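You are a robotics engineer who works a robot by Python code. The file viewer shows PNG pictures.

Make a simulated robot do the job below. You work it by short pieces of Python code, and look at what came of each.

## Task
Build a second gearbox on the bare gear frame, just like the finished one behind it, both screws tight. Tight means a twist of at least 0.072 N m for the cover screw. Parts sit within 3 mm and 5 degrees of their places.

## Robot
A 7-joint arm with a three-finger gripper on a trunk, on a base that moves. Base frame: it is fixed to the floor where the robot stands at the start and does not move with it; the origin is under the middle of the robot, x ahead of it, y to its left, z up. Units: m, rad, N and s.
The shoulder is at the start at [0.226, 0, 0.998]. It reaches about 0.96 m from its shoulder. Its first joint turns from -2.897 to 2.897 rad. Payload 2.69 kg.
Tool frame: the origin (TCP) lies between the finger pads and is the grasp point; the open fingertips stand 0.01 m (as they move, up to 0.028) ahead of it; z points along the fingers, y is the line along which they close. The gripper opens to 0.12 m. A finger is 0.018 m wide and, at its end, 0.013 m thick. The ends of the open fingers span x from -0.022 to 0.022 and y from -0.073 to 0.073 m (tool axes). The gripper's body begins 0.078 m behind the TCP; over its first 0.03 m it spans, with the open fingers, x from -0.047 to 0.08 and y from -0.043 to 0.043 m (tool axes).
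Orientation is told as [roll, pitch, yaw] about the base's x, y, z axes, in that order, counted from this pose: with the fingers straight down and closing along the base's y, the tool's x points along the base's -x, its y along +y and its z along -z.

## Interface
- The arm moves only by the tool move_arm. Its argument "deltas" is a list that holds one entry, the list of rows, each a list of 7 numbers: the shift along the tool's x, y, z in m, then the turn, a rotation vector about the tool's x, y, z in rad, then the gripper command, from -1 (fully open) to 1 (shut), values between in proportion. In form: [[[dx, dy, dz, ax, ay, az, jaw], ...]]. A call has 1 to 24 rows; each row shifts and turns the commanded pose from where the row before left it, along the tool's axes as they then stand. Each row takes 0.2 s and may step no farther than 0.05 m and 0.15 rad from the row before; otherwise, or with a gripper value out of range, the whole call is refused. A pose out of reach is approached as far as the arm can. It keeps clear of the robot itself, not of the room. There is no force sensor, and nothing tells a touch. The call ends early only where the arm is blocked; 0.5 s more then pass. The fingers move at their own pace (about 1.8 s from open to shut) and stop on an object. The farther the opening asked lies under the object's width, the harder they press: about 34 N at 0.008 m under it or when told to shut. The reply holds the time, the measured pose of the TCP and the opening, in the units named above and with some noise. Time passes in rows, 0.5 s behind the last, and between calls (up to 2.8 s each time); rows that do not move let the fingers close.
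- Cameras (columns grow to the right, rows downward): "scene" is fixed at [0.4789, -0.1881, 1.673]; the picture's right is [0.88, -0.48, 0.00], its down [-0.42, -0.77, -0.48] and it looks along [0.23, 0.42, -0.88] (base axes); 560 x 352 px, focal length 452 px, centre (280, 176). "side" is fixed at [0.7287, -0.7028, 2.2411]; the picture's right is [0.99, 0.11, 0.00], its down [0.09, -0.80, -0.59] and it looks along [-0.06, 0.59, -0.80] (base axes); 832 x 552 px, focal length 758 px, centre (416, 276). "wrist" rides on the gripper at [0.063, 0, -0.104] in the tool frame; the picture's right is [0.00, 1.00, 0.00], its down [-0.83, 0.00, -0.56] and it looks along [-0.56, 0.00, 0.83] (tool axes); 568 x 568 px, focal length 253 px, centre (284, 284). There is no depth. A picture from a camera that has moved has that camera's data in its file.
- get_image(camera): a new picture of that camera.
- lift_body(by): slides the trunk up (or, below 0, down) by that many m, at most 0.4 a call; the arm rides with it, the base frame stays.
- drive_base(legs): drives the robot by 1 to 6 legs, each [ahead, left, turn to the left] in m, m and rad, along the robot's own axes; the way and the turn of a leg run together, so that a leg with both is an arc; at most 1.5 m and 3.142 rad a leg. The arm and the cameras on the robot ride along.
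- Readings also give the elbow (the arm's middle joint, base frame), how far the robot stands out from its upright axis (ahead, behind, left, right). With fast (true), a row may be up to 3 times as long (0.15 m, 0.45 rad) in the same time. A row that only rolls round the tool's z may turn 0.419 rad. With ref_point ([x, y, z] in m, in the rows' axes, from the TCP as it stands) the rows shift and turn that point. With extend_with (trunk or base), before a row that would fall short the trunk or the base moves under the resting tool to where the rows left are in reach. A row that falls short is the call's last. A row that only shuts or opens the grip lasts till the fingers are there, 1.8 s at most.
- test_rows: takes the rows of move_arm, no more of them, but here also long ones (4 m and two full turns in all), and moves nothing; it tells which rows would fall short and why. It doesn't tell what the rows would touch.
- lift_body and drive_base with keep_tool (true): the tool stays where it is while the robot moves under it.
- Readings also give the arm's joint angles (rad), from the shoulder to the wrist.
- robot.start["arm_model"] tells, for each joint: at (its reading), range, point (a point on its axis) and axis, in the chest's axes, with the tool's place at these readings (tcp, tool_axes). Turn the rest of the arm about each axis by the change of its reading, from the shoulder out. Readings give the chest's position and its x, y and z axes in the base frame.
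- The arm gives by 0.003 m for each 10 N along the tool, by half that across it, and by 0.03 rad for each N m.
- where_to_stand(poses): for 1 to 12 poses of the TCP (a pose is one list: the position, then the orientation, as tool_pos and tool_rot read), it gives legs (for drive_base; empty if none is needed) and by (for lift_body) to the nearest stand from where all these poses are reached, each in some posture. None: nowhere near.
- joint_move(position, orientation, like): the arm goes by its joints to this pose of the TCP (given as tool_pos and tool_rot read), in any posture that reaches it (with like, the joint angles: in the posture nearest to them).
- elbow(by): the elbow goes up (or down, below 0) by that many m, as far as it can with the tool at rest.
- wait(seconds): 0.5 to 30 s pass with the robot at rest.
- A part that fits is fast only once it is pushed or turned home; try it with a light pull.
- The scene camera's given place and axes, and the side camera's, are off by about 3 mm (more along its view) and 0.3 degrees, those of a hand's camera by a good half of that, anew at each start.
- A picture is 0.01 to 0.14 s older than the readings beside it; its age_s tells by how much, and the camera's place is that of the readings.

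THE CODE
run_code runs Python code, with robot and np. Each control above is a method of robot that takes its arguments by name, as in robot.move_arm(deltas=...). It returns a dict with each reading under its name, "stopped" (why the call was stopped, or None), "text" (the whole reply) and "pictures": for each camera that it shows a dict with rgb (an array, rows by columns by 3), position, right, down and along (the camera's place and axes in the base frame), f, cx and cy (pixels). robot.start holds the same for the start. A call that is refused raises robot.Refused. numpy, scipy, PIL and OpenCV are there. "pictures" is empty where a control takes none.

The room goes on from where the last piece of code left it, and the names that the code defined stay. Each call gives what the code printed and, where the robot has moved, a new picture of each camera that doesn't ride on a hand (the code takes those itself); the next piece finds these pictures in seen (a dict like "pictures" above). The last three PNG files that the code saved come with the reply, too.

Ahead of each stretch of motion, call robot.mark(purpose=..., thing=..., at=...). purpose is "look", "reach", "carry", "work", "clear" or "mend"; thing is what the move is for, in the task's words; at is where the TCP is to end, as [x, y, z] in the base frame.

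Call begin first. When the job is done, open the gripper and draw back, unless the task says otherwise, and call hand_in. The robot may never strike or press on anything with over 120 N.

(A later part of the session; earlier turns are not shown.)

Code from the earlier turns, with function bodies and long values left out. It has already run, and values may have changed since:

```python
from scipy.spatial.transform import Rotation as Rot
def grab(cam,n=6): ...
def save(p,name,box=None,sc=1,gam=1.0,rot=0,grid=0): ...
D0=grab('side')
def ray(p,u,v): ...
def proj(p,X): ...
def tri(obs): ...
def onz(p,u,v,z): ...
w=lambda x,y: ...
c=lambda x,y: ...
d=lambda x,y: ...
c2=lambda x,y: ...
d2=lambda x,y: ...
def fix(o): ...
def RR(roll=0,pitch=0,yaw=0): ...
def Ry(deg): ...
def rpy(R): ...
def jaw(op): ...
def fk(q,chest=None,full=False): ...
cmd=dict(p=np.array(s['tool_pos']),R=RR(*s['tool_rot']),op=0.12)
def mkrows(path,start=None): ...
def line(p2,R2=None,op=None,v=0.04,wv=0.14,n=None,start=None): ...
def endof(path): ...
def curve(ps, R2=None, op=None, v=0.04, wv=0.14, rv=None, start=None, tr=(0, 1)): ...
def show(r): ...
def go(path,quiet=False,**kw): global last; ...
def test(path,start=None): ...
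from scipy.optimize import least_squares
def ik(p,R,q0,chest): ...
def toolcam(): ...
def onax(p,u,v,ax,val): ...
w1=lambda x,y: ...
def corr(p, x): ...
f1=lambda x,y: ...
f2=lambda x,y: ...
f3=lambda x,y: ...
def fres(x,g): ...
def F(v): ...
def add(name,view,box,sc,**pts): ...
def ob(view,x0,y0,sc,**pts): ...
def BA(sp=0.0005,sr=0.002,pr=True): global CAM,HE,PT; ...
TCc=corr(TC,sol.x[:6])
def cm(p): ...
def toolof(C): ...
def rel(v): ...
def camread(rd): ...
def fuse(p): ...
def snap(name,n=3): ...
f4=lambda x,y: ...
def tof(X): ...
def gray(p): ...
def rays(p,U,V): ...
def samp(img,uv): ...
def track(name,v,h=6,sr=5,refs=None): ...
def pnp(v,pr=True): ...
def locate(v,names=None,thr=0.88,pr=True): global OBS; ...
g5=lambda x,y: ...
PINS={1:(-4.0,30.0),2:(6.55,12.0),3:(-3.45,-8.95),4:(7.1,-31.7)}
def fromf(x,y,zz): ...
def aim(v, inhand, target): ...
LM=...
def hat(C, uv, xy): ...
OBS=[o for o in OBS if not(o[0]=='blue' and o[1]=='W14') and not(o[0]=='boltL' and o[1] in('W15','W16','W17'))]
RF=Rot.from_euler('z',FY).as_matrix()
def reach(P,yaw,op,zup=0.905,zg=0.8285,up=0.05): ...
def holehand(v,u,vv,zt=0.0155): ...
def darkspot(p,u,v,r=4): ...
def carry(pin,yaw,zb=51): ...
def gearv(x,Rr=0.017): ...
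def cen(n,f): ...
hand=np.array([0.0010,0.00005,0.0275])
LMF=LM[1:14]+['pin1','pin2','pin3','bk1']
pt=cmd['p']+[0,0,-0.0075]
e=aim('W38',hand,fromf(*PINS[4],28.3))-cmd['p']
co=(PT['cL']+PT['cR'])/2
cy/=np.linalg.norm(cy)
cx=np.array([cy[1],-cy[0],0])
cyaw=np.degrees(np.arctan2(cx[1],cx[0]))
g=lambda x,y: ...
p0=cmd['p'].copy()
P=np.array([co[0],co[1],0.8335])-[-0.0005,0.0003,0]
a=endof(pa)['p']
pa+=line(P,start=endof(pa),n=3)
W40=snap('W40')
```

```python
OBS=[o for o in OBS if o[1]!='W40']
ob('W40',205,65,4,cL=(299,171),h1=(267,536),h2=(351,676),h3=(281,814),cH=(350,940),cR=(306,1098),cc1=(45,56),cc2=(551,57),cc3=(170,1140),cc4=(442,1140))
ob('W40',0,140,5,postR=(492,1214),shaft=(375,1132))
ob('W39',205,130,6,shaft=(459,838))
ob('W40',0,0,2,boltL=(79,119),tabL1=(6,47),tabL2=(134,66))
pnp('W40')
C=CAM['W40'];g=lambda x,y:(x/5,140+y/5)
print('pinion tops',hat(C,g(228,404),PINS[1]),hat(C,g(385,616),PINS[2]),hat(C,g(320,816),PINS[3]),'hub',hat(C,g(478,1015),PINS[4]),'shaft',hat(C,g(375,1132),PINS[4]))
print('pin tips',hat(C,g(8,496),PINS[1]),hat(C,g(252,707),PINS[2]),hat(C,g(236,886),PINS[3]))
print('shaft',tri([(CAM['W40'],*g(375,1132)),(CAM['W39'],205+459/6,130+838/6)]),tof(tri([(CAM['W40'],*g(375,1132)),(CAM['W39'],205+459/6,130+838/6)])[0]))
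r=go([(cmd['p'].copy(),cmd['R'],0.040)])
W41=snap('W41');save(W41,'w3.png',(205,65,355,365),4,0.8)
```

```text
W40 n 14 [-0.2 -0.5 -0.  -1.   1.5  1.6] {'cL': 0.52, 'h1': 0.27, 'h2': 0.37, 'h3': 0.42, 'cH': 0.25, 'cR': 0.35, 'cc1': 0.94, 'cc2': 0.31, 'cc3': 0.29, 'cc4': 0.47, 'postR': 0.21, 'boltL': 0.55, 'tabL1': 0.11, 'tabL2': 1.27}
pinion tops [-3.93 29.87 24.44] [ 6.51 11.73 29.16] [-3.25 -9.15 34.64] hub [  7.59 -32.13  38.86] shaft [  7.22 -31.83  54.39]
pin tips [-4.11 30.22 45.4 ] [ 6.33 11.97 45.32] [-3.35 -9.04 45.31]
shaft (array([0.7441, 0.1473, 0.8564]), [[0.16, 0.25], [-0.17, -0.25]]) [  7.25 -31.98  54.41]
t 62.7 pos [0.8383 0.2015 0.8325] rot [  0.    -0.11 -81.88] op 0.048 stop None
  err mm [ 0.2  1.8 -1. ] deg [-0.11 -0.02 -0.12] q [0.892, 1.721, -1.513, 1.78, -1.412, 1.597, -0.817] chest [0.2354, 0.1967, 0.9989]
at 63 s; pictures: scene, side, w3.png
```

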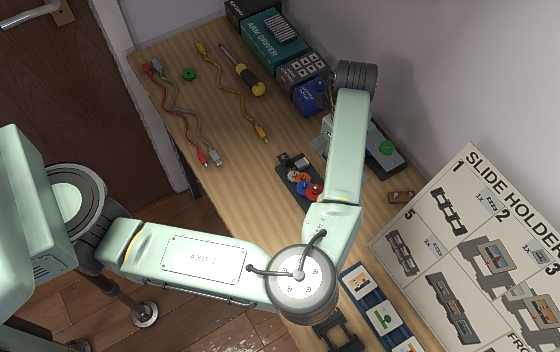

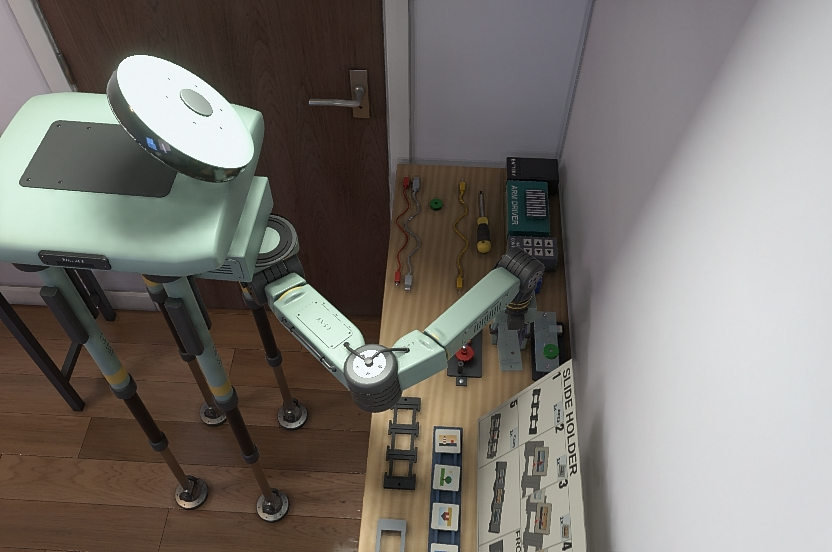

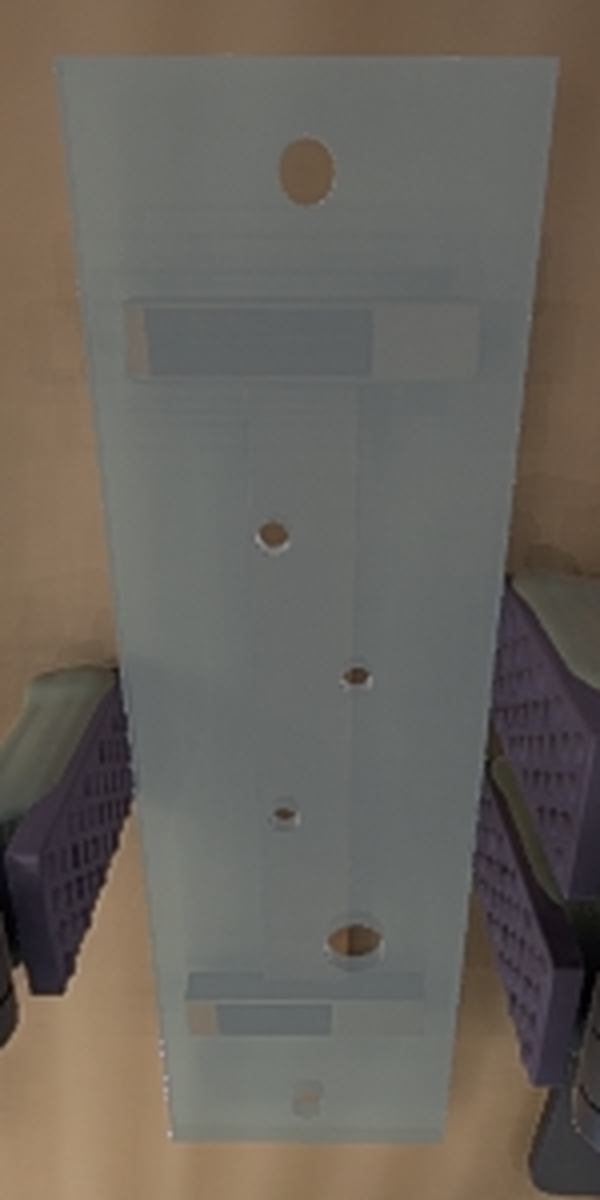

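```python
CM={'cL':(0,66,0),'h1':(-4.0,30,0),'h2':(6.35,11.95,0),'h3':(-3.4,-9.0,0),'cH':(7.1,-31.75,0),'cR':(0,-66,0),'cc1':(-24,75,1.5),'cc2':(24,75,1.5),'cc3':(-24,-75,1.5),'cc4':(24,-75,1.5)}
B0=np.array([[0,1,0],[1,0,0],[0,0,-1.]])
def coverfit(obs,x0,y0,sc):
    X=np.array([CM[k] for k in obs])*1e-3;uv=np.array(list(obs.values()))/sc+[x0,y0]
    f=lambda x:(proj(TCc,X@(Rot.from_rotvec(x[3:]).as_matrix()@B0).T+x[:3])-uv).ravel()
    so=least_squares(f,[0,0,0.023,0,0,0],x_scale=1e-3);print('cover in hand',so.x[:3]*1e3,np.degrees(so.x[3:]),np.round(so.fun,1))
    return so.x[:3],Rot.from_rotvec(so.x[3:]).as_matrix()@B0
hc,Rc=coverfit(dict(cL=(307,171),h1=(272,537),h2=(356,677),h3=(285,815),cH=(354,941),cR=(309,1099),cc1=(55,57),cc2=(559,58),cc3=(173,1141),cc4=(445,1141)),205,65,4)
Rt=RF@Rc.T;print(np.degrees(rpy(Rt)))
robot.mark(purpose='carry',thing='cover',at=list(fromf(0,0,65)))
p0=cmd['p'].copy();P=fromf(0,0,60)-Rt@hc-[-0.0003,0.0012,0.0023]
pa=line(p0+[0,0,0.012],n=1)
pa+=curve([(p0[0],p0[1],0.93),(P[0],P[1],0.935),P+[0,0,0.009]],Rt,start=endof(pa),v=0.025,tr=(0.2,0.8))
pa+=line(P,start=endof(pa),n=3)
print(np.array([tof(a[0]) for a in pa]))
```

```text
cover in hand [-2.1309 -0.0314 22.809 ] [ 0.0538  0.1565 -0.2122] [-0.1  0.5  0.6 -0.4  0.1 -0.2 -0.2 -0.1  0.1  0.2 -0.1 -0.  -0.4 -0.1  0.   0.   0.1 -0.  -0.2  0.1]
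[  0.0541  -0.1564 -87.6134]
[[103.58  16.11  43.5 ]
 [100.72  15.69  66.41]
 [ 91.25  14.3   87.38]
 [ 75.25  11.96 103.79]
 [ 54.69   8.95 113.76]
 [ 32.03   5.63 116.28]
 [ 10.51   2.48 109.18]
 [  0.26   0.98  89.5 ]
 [  0.26   0.98  86.5 ]
 [  0.26   0.98  83.5 ]
 [  0.26   0.98  80.5 ]]
at 63 s; pictures: none, as the robot has not moved
```

```python
r=go(pa)
for k in ['cL','cR','cH','h1','h2','h3','cc1','cc2','cc3','cc4']: pass
LMF=['boltL','boltR','tabL1','tabL2','tabR1','tabR2','postL','postR','bk1','bk2','bk3','mp']
W42=snap('W42');locate('W42',LMF,0.8);save(W42,'w.png',None,2,0.7);save(W42,'w2.png',(205,45,365,365),4,0.8)
```

```text
t 65.2 pos [0.7365 0.1816 0.8822] rot [  0.06   0.06 -87.49] op 0.048 stop None
  err mm [ 0.9  1.7 -0.3] deg [0.21 0.01 0.12] q [1.127, 1.777, -1.351, 2.105, -1.283, 1.651, -0.602] chest [0.2355, 0.1967, 0.999]
W42 n 7 [ 0.1  0.1  0.1  2.3 -1.  -1.5] {'tabL1': 0.31, 'tabL2': 0.44, 'tabR2': 0.71, 'postL': 0.19, 'postR': 0.1, 'bk1': 0.56, 'bk2': 0.12}
  TCP in frame [ 0.35  2.22 82.76] [ -0.06   0.03 -87.52] off cmd [0.03 1.24 2.26] dropped ['boltL', 'tabR1']
at 65 s; pictures: scene, side, w.png, w2.png
```

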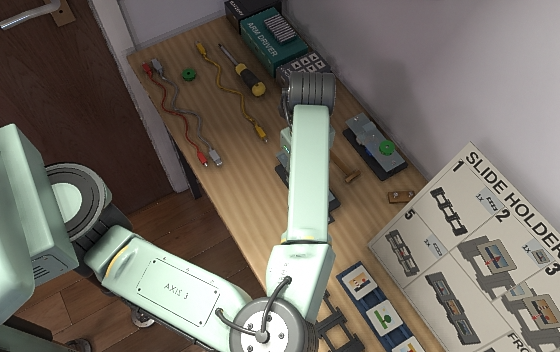

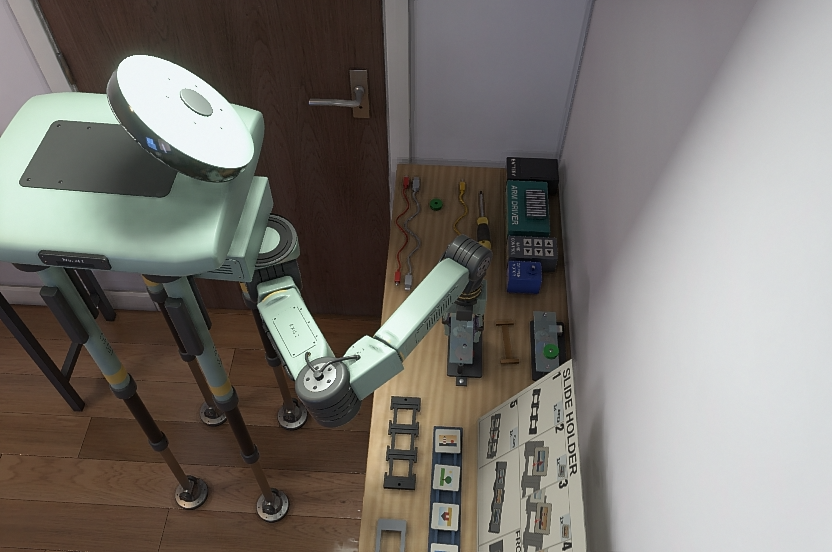

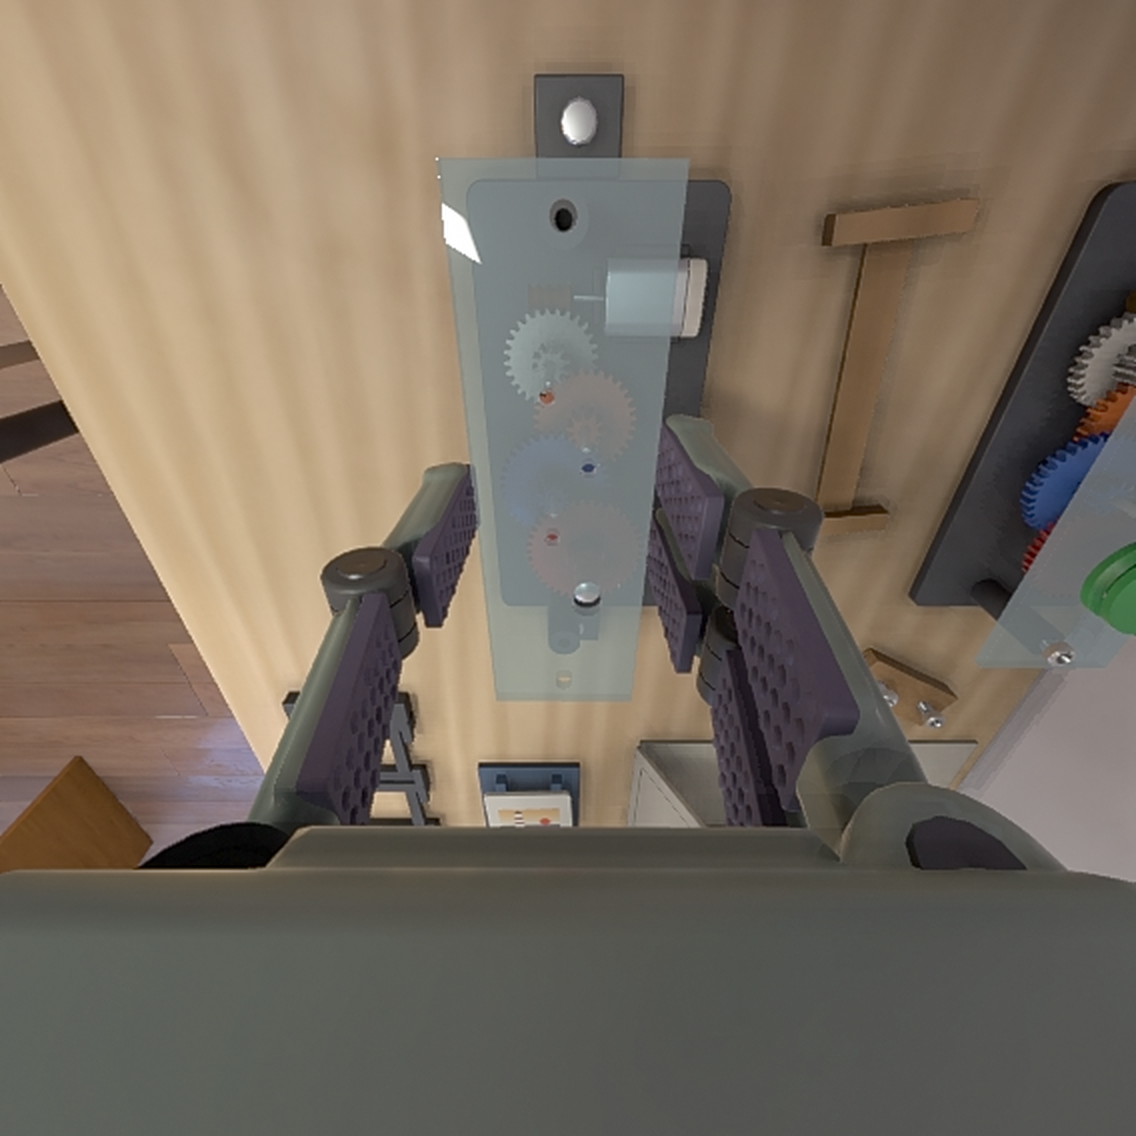

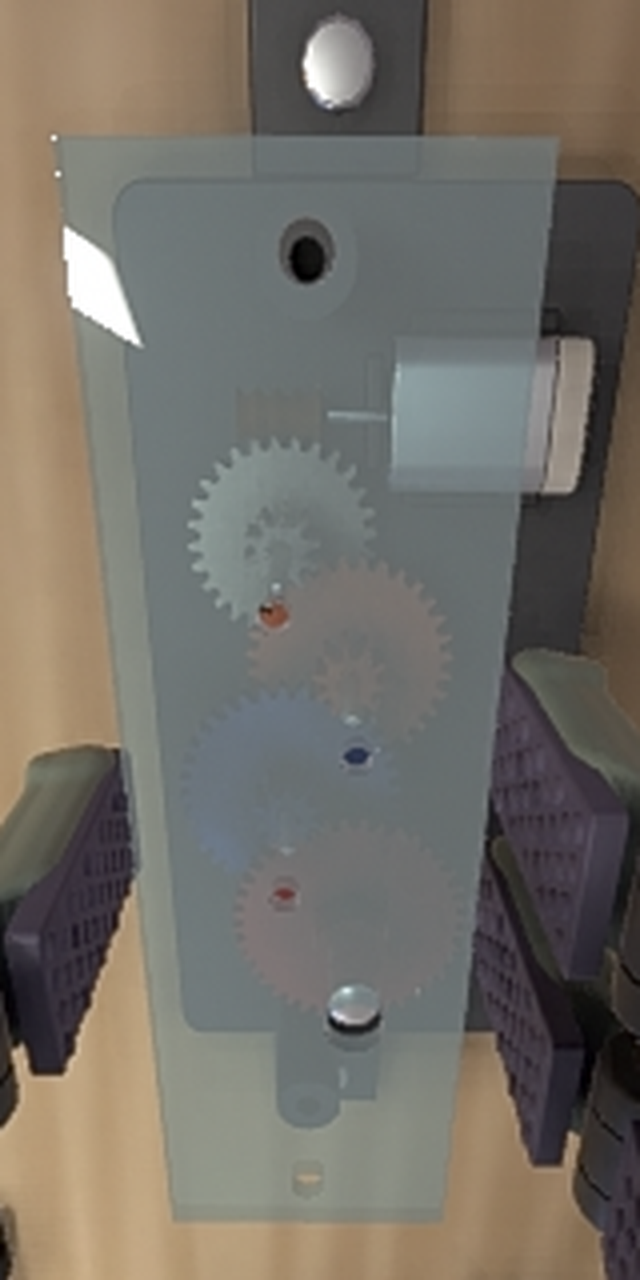

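```python
def coverin(v):
    p,R=toolof(CAM[v]);print('  cover: cL',tof(p+R@(hc+Rc@[0,0.066,0])),'h1',tof(p+R@(hc+Rc@[-0.004,0.03,0])),'h3',tof(p+R@(hc+Rc@[-0.0034,-0.009,0])),'cR',tof(p+R@(hc+Rc@[0,-0.066,0])))
coverin('W42')
r=go(line(aim('W42',hc,fromf(0,0,49.0)),n=4))
W43=snap('W43');locate('W43',LMF,0.8);coverin('W43');aim('W43',hc,fromf(0,0,49));save(W43,'w2.png',(225,85,345,355),5,0.8)
```

```text
cover: cL [ 0.19 66.1  60.17] h1 [-3.75 30.1  60.06] h3 [-3.09 -8.9  59.93] cR [  0.4  -65.9   59.73]
  to go mm [ -0.29  -0.12 -10.95]
t 66.3 pos [0.7351 0.1823 0.8725] rot [  0.06   0.06 -87.49] op 0.048 stop None
  err mm [-0.2  2.5  0.9] deg [0.21 0.01 0.12] q [1.131, 1.765, -1.372, 2.119, -1.304, 1.635, -0.599] chest [0.2355, 0.1967, 0.999]
W43 n 6 [-0.3  0.   1.2 -1.2 -0.1 -1.4] {'tabL1': 0.39, 'tabL2': 0.39, 'tabR2': 1.02, 'postR': 0.13, 'bk1': 0.47, 'bk2': 0.2}
  TCP in frame [-0.84  2.28 71.25] [  0.02  -0.15 -87.52] off cmd [-0.87  1.36  1.7 ] dropped ['boltL', 'tabR1', 'postL']
  cover: cL [-0.97 66.08 48.45] h1 [-4.91 30.08 48.45] h3 [-4.25 -8.92 48.45] cR [ -0.75 -65.91  48.44]
  to go mm [ 0.87 -0.05  0.56]
at 66 s; pictures: scene, side, w2.png
```

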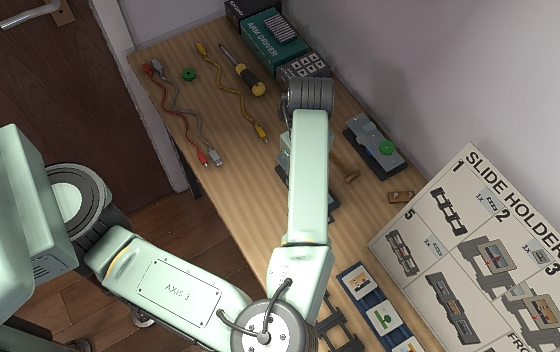

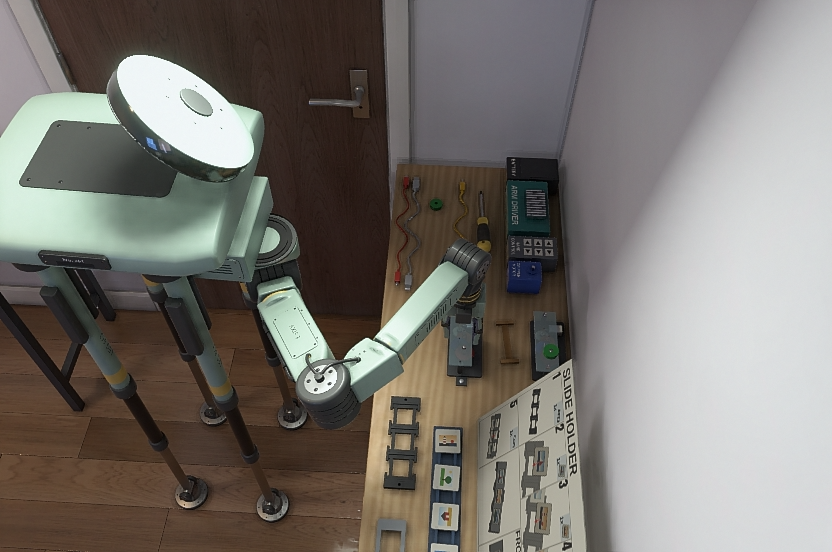

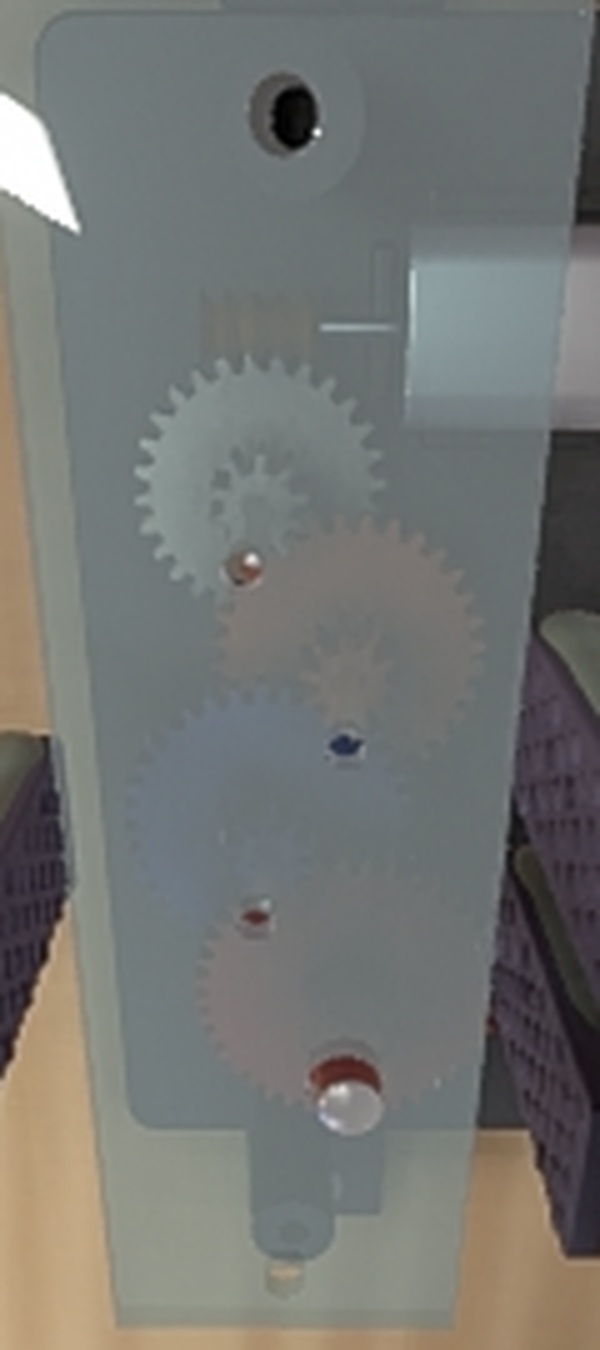

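```python
r=go(line(cmd['p']+[0.00035,0,-0.001],n=1))
W44=snap('W44');locate('W44',LMF,0.8);coverin('W44');aim('W44',hc,fromf(0,0,47.5));save(W44,'w2.png',(225,85,345,355),5,0.8)
```

```text
t 66.8 pos [0.7361 0.1809 0.8692] rot [  0.06   0.06 -87.49] op 0.048 stop None
  err mm [ 0.4  1.1 -1.4] deg [0.21 0.01 0.12] q [1.131, 1.763, -1.375, 2.119, -1.307, 1.634, -0.597] chest [0.2355, 0.1967, 0.999]
W44 n 7 [-0.7 -0.3  0.1  1.2 -0.3 -1.4] {'tabL1': 0.21, 'tabL2': 0.91, 'tabR2': 1.04, 'postL': 0.27, 'postR': 0.19, 'bk1': 0.45, 'bk2': 0.08}
  TCP in frame [-0.53  2.   70.11] [  0.03  -0.03 -87.54] off cmd [-0.89  1.1   1.56] dropped ['boltL', 'tabR1']
  cover: cL [-0.63 65.86 47.45] h1 [-4.59 29.85 47.37] h3 [-3.94 -9.15 47.28] cR [ -0.47 -66.14  47.15]
  to go mm [0.54 0.17 0.2 ]
at 67 s; pictures: scene, side, w2.png
```

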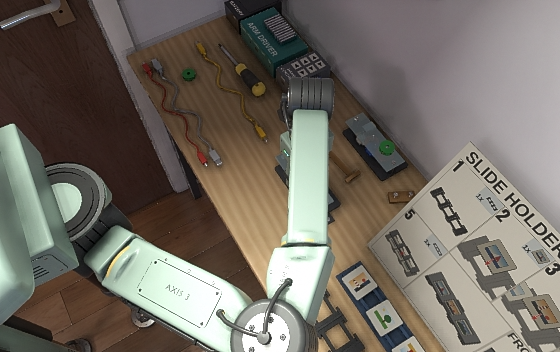

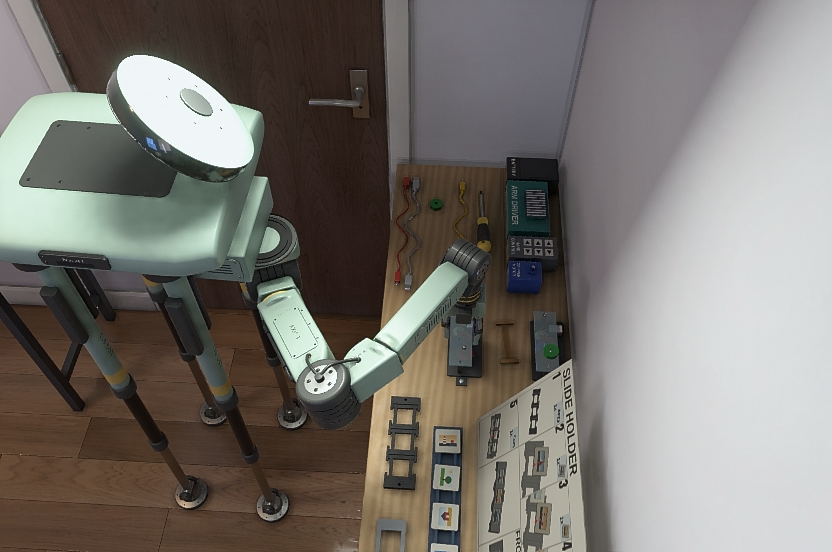

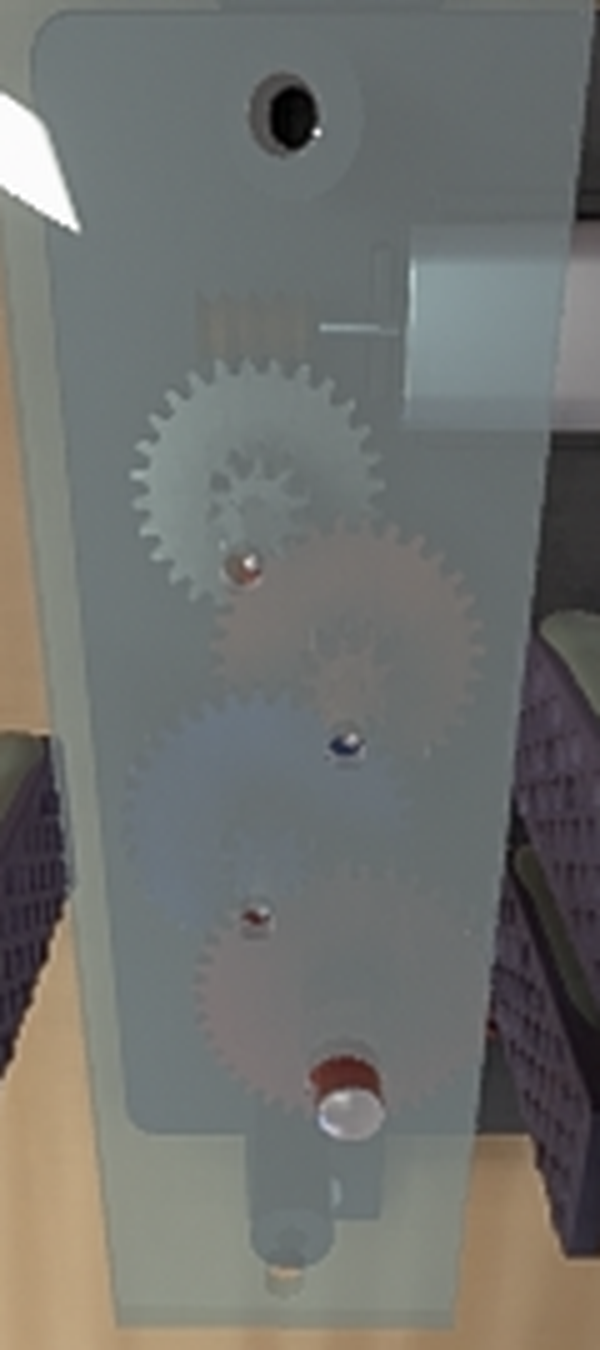

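```python
p1=cmd['p']+[0.00055,0.0001,-0.0005]
pa=line(p1,n=1);pa+=line(p1+[0,0,-0.0055],start=endof(pa),n=3)
r=go(pa)
W45=snap('W45');locate('W45',LMF,0.8);coverin('W45');aim('W45',hc,fromf(0,0,42));save(W45,'w2.png',(225,85,345,355),5,0.8)
```

```text
t 67.8 pos [0.736  0.1814 0.8651] rot [  0.06  -0.06 -87.49] op 0.048 stop None
  err mm [-0.2  1.5  0.5] deg [0.1  0.   0.12] q [1.129, 1.758, -1.386, 2.119, -1.318, 1.628, -0.599] chest [0.2354, 0.1967, 0.9991]
W45 n 6 [ 0.3 -0.   0.2  1.  -0.4 -2.3] {'tabL1': 0.37, 'tabL2': 0.65, 'tabR2': 0.99, 'postL': 0.14, 'bk1': 0.4, 'bk2': 0.13}
  TCP in frame [ 0.78  2.1  65.51] [ -0.    -0.11 -87.49] off cmd [-0.14  1.16  2.96] dropped ['boltL']
  cover: cL [ 0.61 65.93 42.76] h1 [-3.32 29.92 42.73] h3 [-2.63 -9.08 42.7 ] cR [  0.89 -66.07  42.65]
  to go mm [-0.75  0.04 -0.71]
at 68 s; pictures: scene, side, w2.png
```

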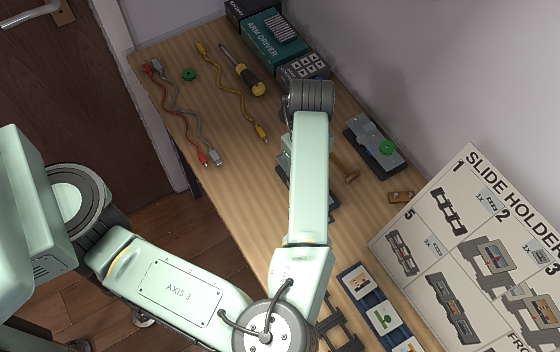

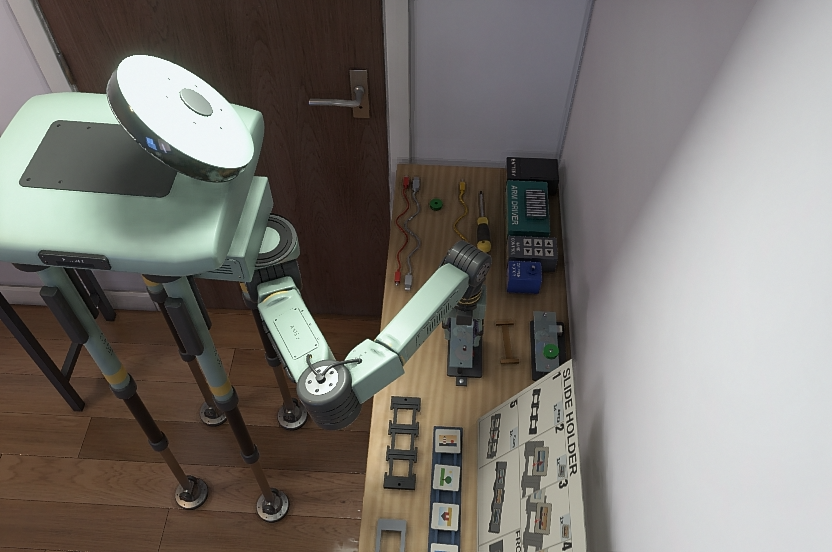

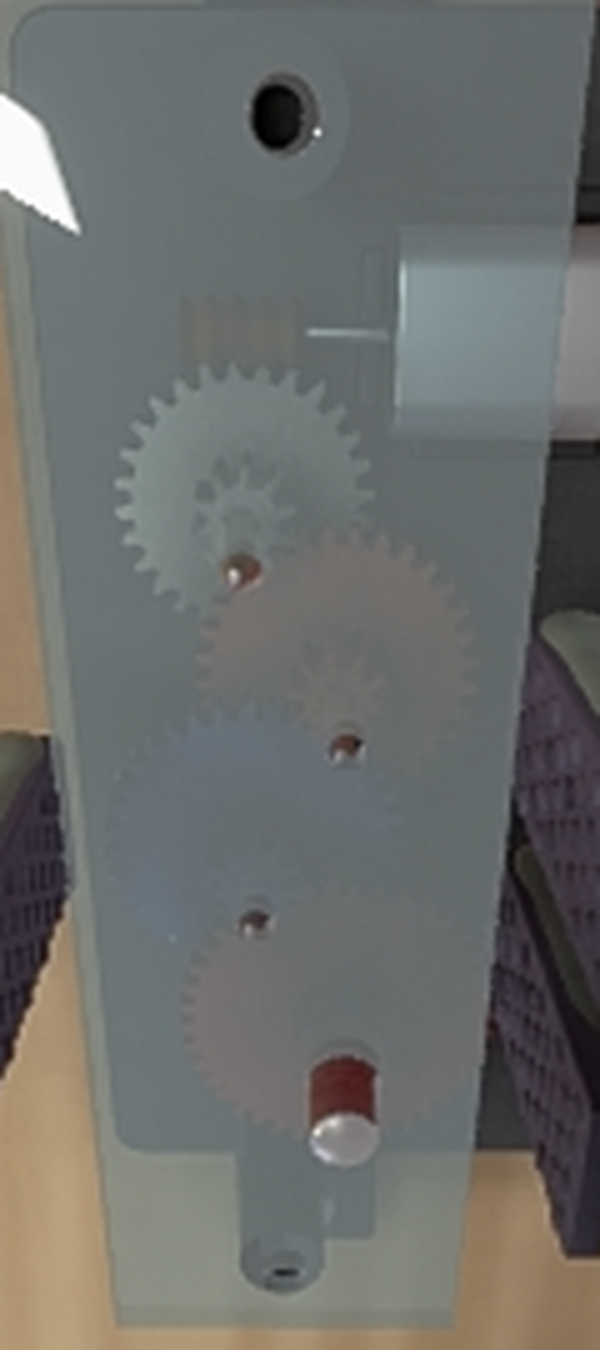

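```python
r=go(line(cmd['p']+[-0.0003,0,0.0003],n=1))
W46=snap('W46');locate('W46',LMF,0.8);coverin('W46');save(W46,'w2.png',(255,85,310,130),16,0.8)
```

```text
t 68.1 pos [0.736  0.1813 0.8651] rot [  0.06  -0.06 -87.49] op 0.048 stop None
  err mm [0.1 1.4 0.2] deg [0.1  0.   0.12] q [1.129, 1.758, -1.386, 2.119, -1.318, 1.628, -0.599] chest [0.2353, 0.1967, 0.9991]
W46 n 6 [ 0.2 -0.2  0.2  0.4  0.1 -2.3] {'tabL1': 0.37, 'tabL2': 0.49, 'tabR2': 1.02, 'postL': 0.09, 'bk1': 0.43, 'bk2': 0.11}
  TCP in frame [ 0.78  2.04 65.43] [  0.02  -0.14 -87.47] off cmd [0.16 1.1  2.58] dropped ['boltL']
  cover: cL [ 0.6  65.86 42.65] h1 [-3.31 29.85 42.64] h3 [-2.62 -9.15 42.63] cR [  0.92 -66.14  42.61]
at 68 s; pictures: scene, side, w2.png
```

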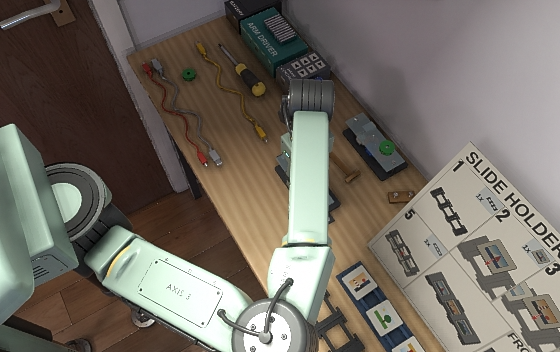

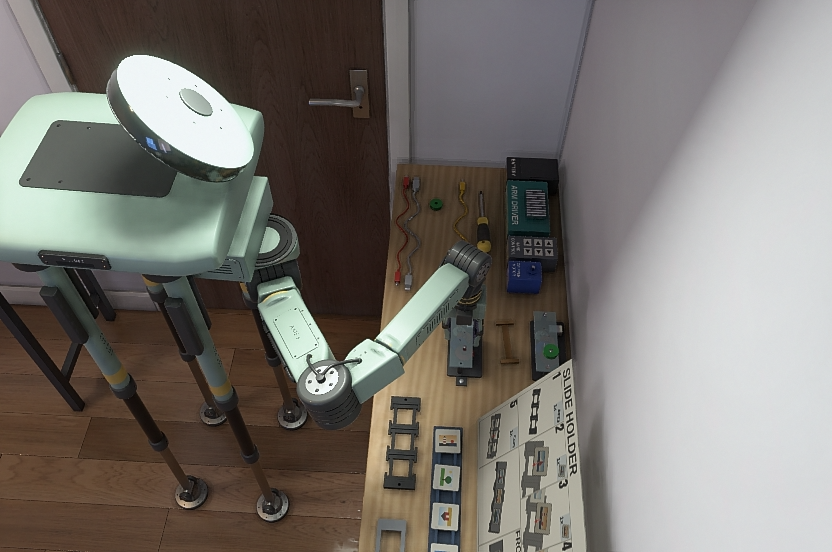

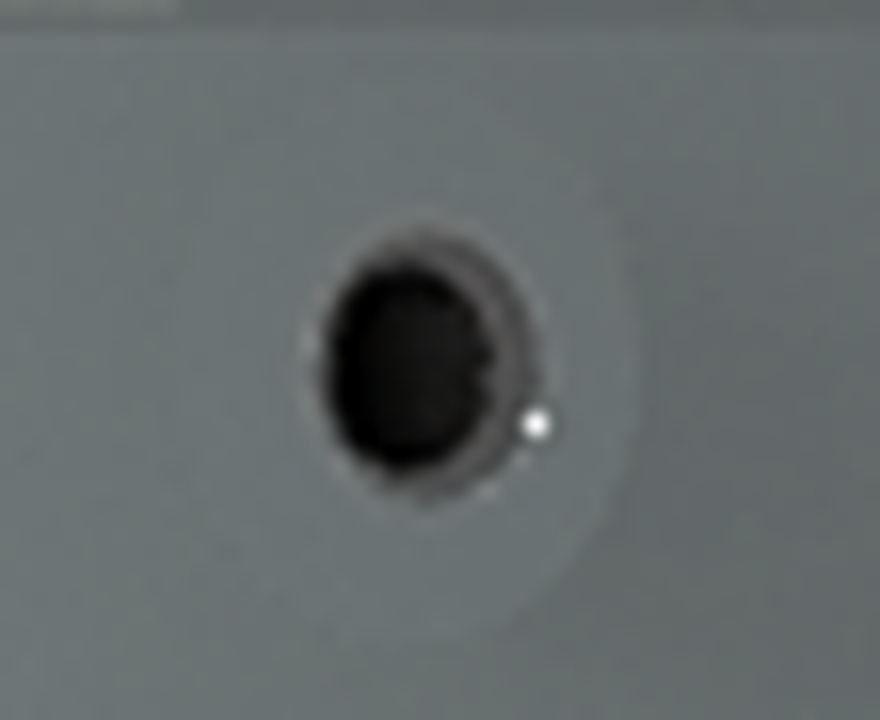

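```python
C=CAM['W35']
print('board foot',[onz(C,x/2,y/2,0.803) for x,y in [(641,718),(900,715),(1026,714)]],'table back',onz(C,1115/2,615/2,0.803))
ob('W35',420,290,11,s1=(492,468),s2=(790,603),bk1=(420,207),bk2=(927,449),bk3=(187,417))
BA(sp=0.0007,sr=0.0015,pr=False)
for k in ['s1','s2','bk1','bk2','bk3','postL','postR']: print(k,PT[k])
print('board top',tri([(CAM['S0'],472,142),(CAM['D0'],571.5,359)]))
save(D0,'sd.png',(270,125,370,260),8,0.8)
S1=grab('scene',3);D1=grab('side',3)
save(D1,'sd2.png',(400,225,520,345),8,0.8)
save(W42,'w.png',(300,300,568,420),4,0.8)
```

```text
board foot [array([0.7848, 0.007 , 0.803 ]), array([0.914 , 0.0118, 0.803 ]), array([0.9769, 0.0138, 0.803 ])] table back [0.9819 0.0773 0.803 ]
s1 [0.8935 0.0652 0.8221]
s2 [0.9224 0.0513 0.822 ]
bk1 [0.8871 0.0809 0.8114]
bk2 [0.9383 0.0571 0.811 ]
bk3 [0.8781 0.0601 0.8114]
postL [0.7325 0.245  0.8419]
postR [0.7385 0.1128 0.8416]
board top (array([0.9324, 0.0093, 1.0712]), [[-0.0, -0.23], [-0.09, 0.18]])
at 68 s; pictures: sd.png, sd2.png, w.png
```

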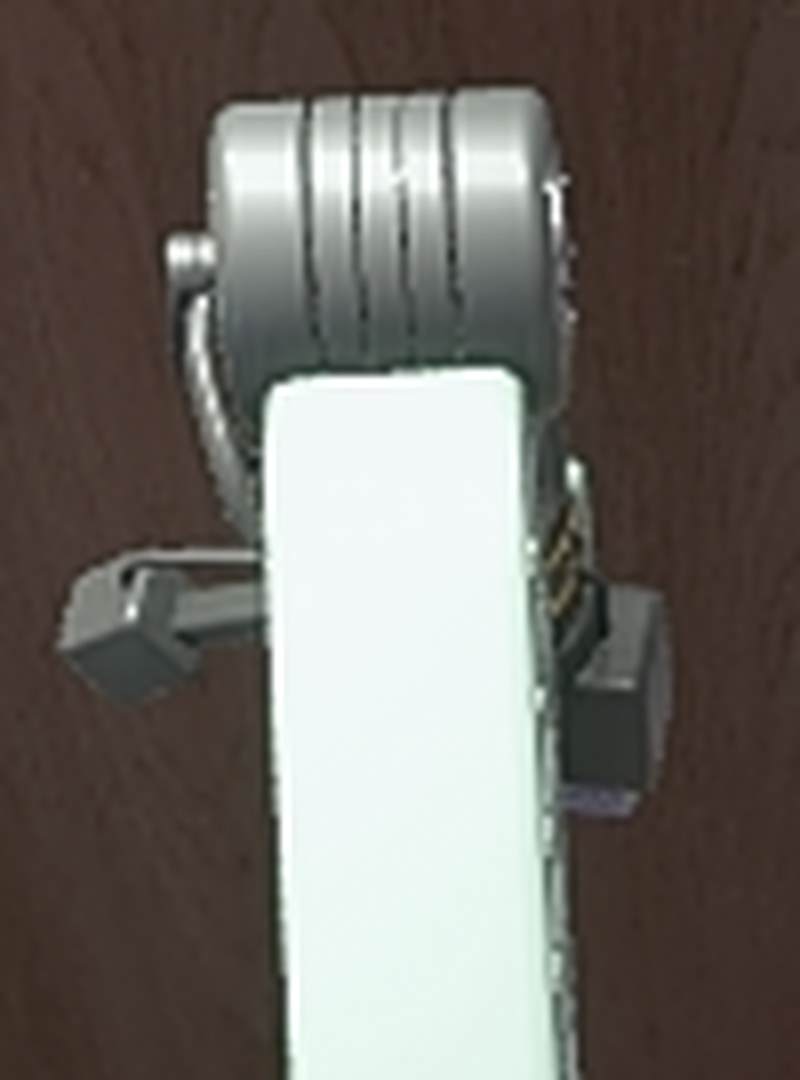

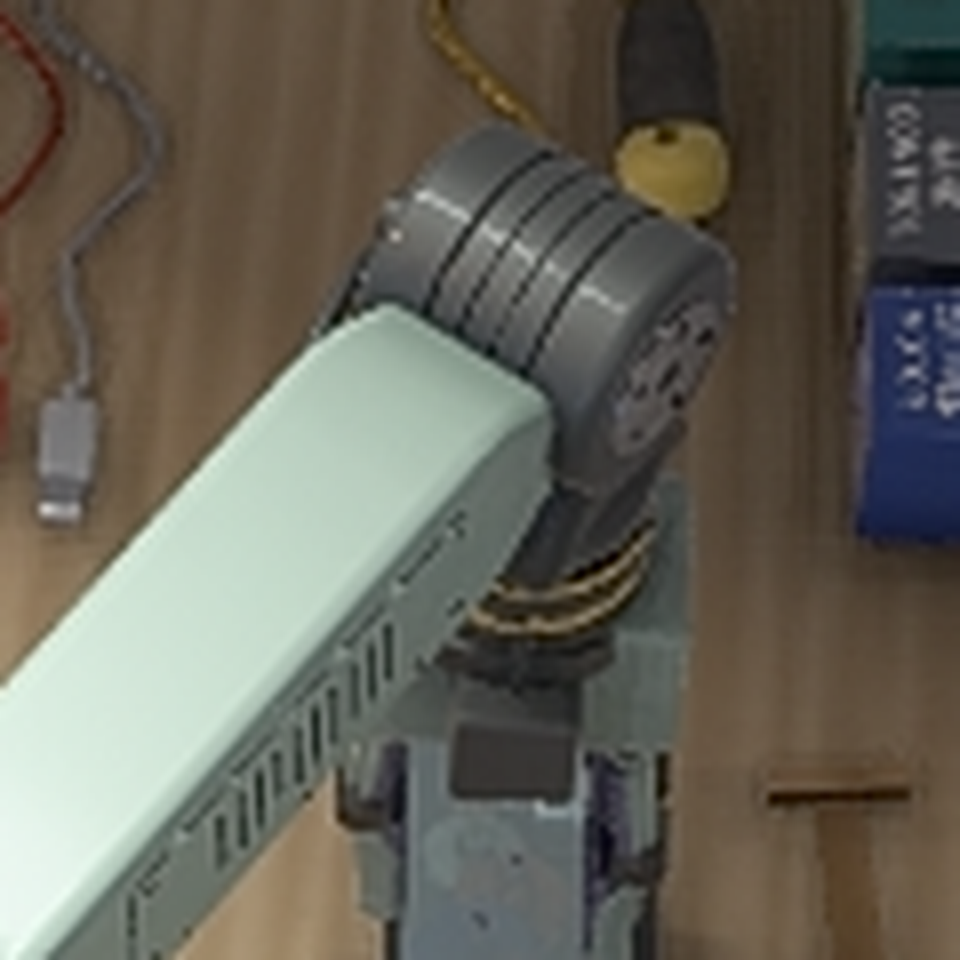

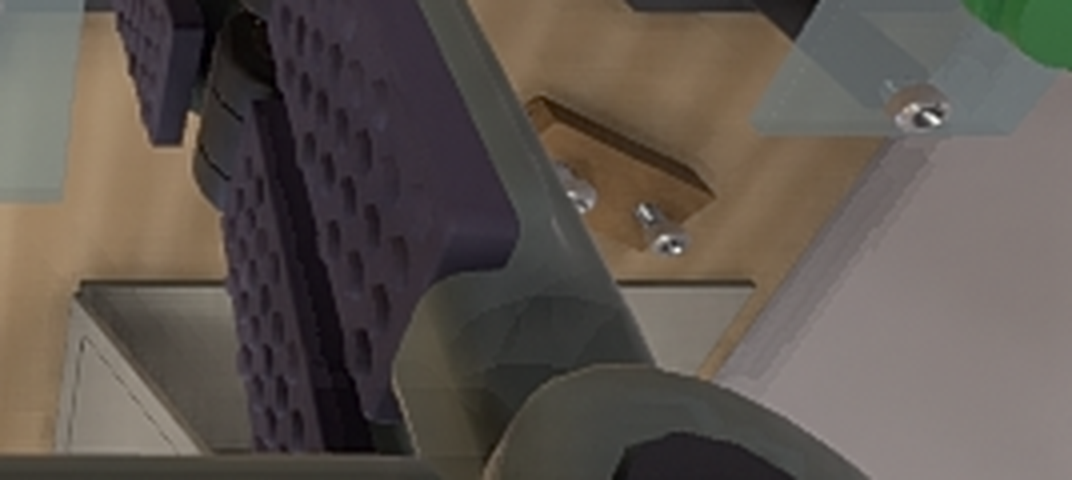

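```python
FO_=(PT['postL']+PT['postR'])/2;FY=np.arctan2(*((PT['postR']-PT['postL'])*[1,-1,1])[:2]);RF=Rot.from_euler('z',FY).as_matrix()
print(tof(PT['postL']),tof(PT['postR']),np.degrees(FY))
robot.mark(purpose='clear',thing='cover',at=list(fromf(0,2,100)))
p0=cmd['p'].copy()
r=go([(p0,cmd['R'],0.058)]+line(p0+[0,0,0.028],op=0.058,n=2),quiet=True)
W47=snap('W47');locate('W47',LMF,0.8);save(W47,'w2.png',(205,65,365,365),4,0.8)
robot.mark(purpose='reach',thing='first cover screw',at=[0.8935,0.065,0.846])
a=cmd['p'].copy()
pa=curve([(a[0],a[1],0.925),(0.87,0.10,0.93),(0.8935,0.069,0.872)],Ry(0),0.018,v=0.03,tr=(0.1,0.75))
test(pa);r=go(pa)
W48=snap('W48');locate('W48',['bk1','bk2','bk3','s1','s2','tabR1','tabR2','boltR'],0.8);save(W48,'w.png',None,2,0.7)
```

```text
[-0.   66.16 39.86] [ -0.   -66.16  39.58] 2.567862516536128
W47 n 5 [-0.1 -0.1 -0.5  1.1  0.3 -1. ] {'tabL1': 0.11, 'tabL2': 0.21, 'tabR2': 0.2, 'postL': 0.1, 'bk2': 0.18}
  TCP in frame [-0.28  2.41 92.54] [  0.11  -0.08 -87.51] off cmd [-0.81  1.41  1.69] dropped ['boltL', 'tabR1']
every row is in reach
t 72.8 pos [0.8943 0.0701 0.871 ] rot [0.23 0.06 0.17] op 0.0188 stop None
  err mm [ 0.8  1.1 -1. ] deg [0.23 0.06 0.17] q [0.967, 1.707, -1.442, 1.461, -1.445, 1.712, -2.628] chest [0.2357, 0.1974, 0.9978]
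few points
at 73 s; pictures: scene, side, w2.png, w.png
```

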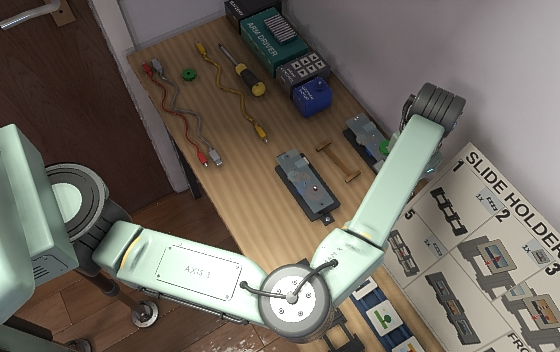

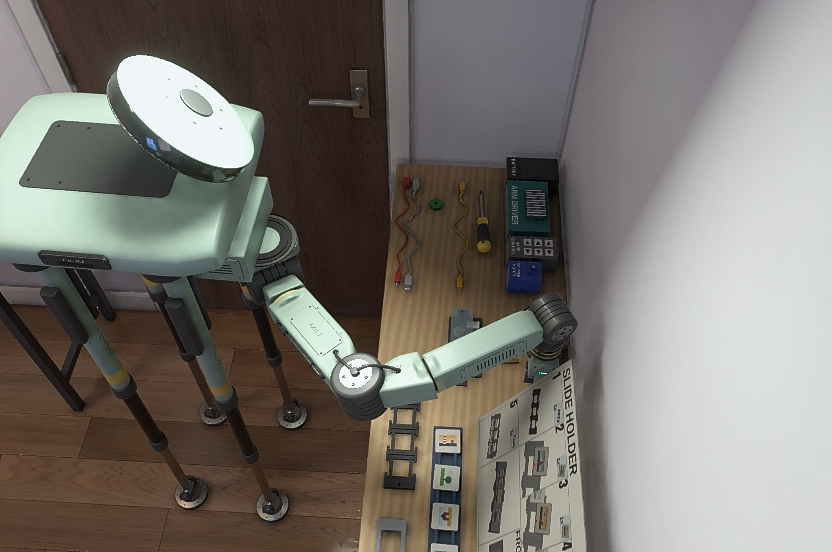

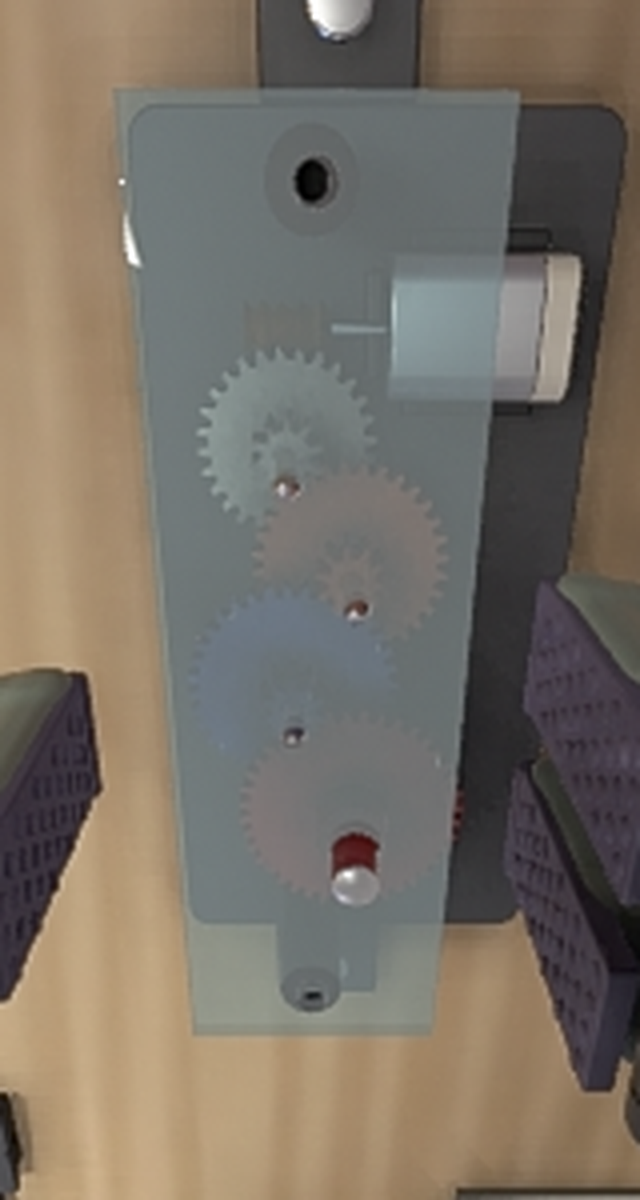

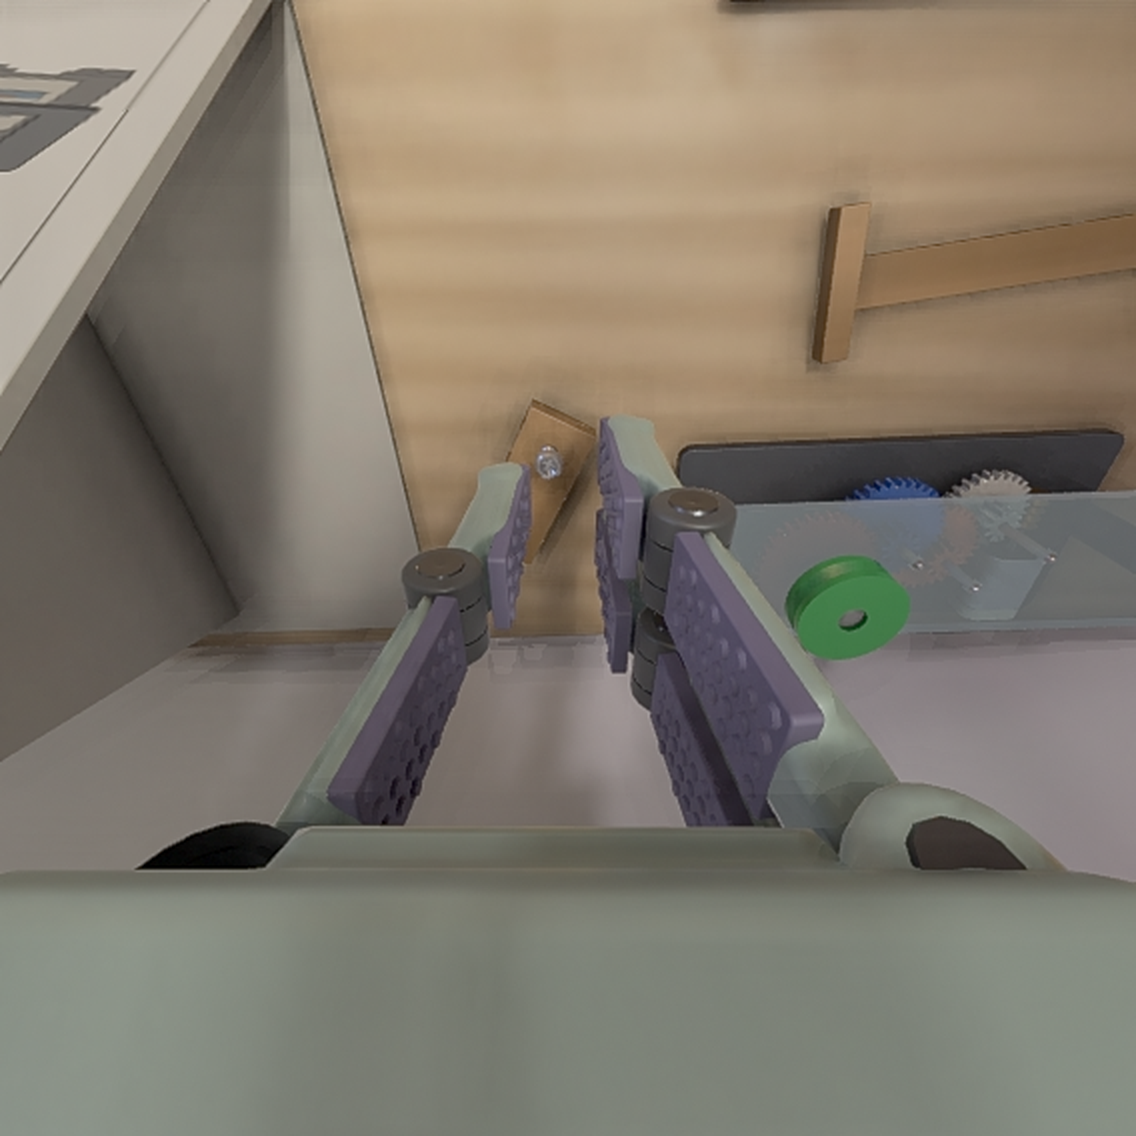

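```python
save(W48,'w.png',(245,190,315,290),12,0.8);save(W48,'w2.png',(385,265,465,340),12,0.8)
```

```text
at 73 s; pictures: w.png, w2.png
```

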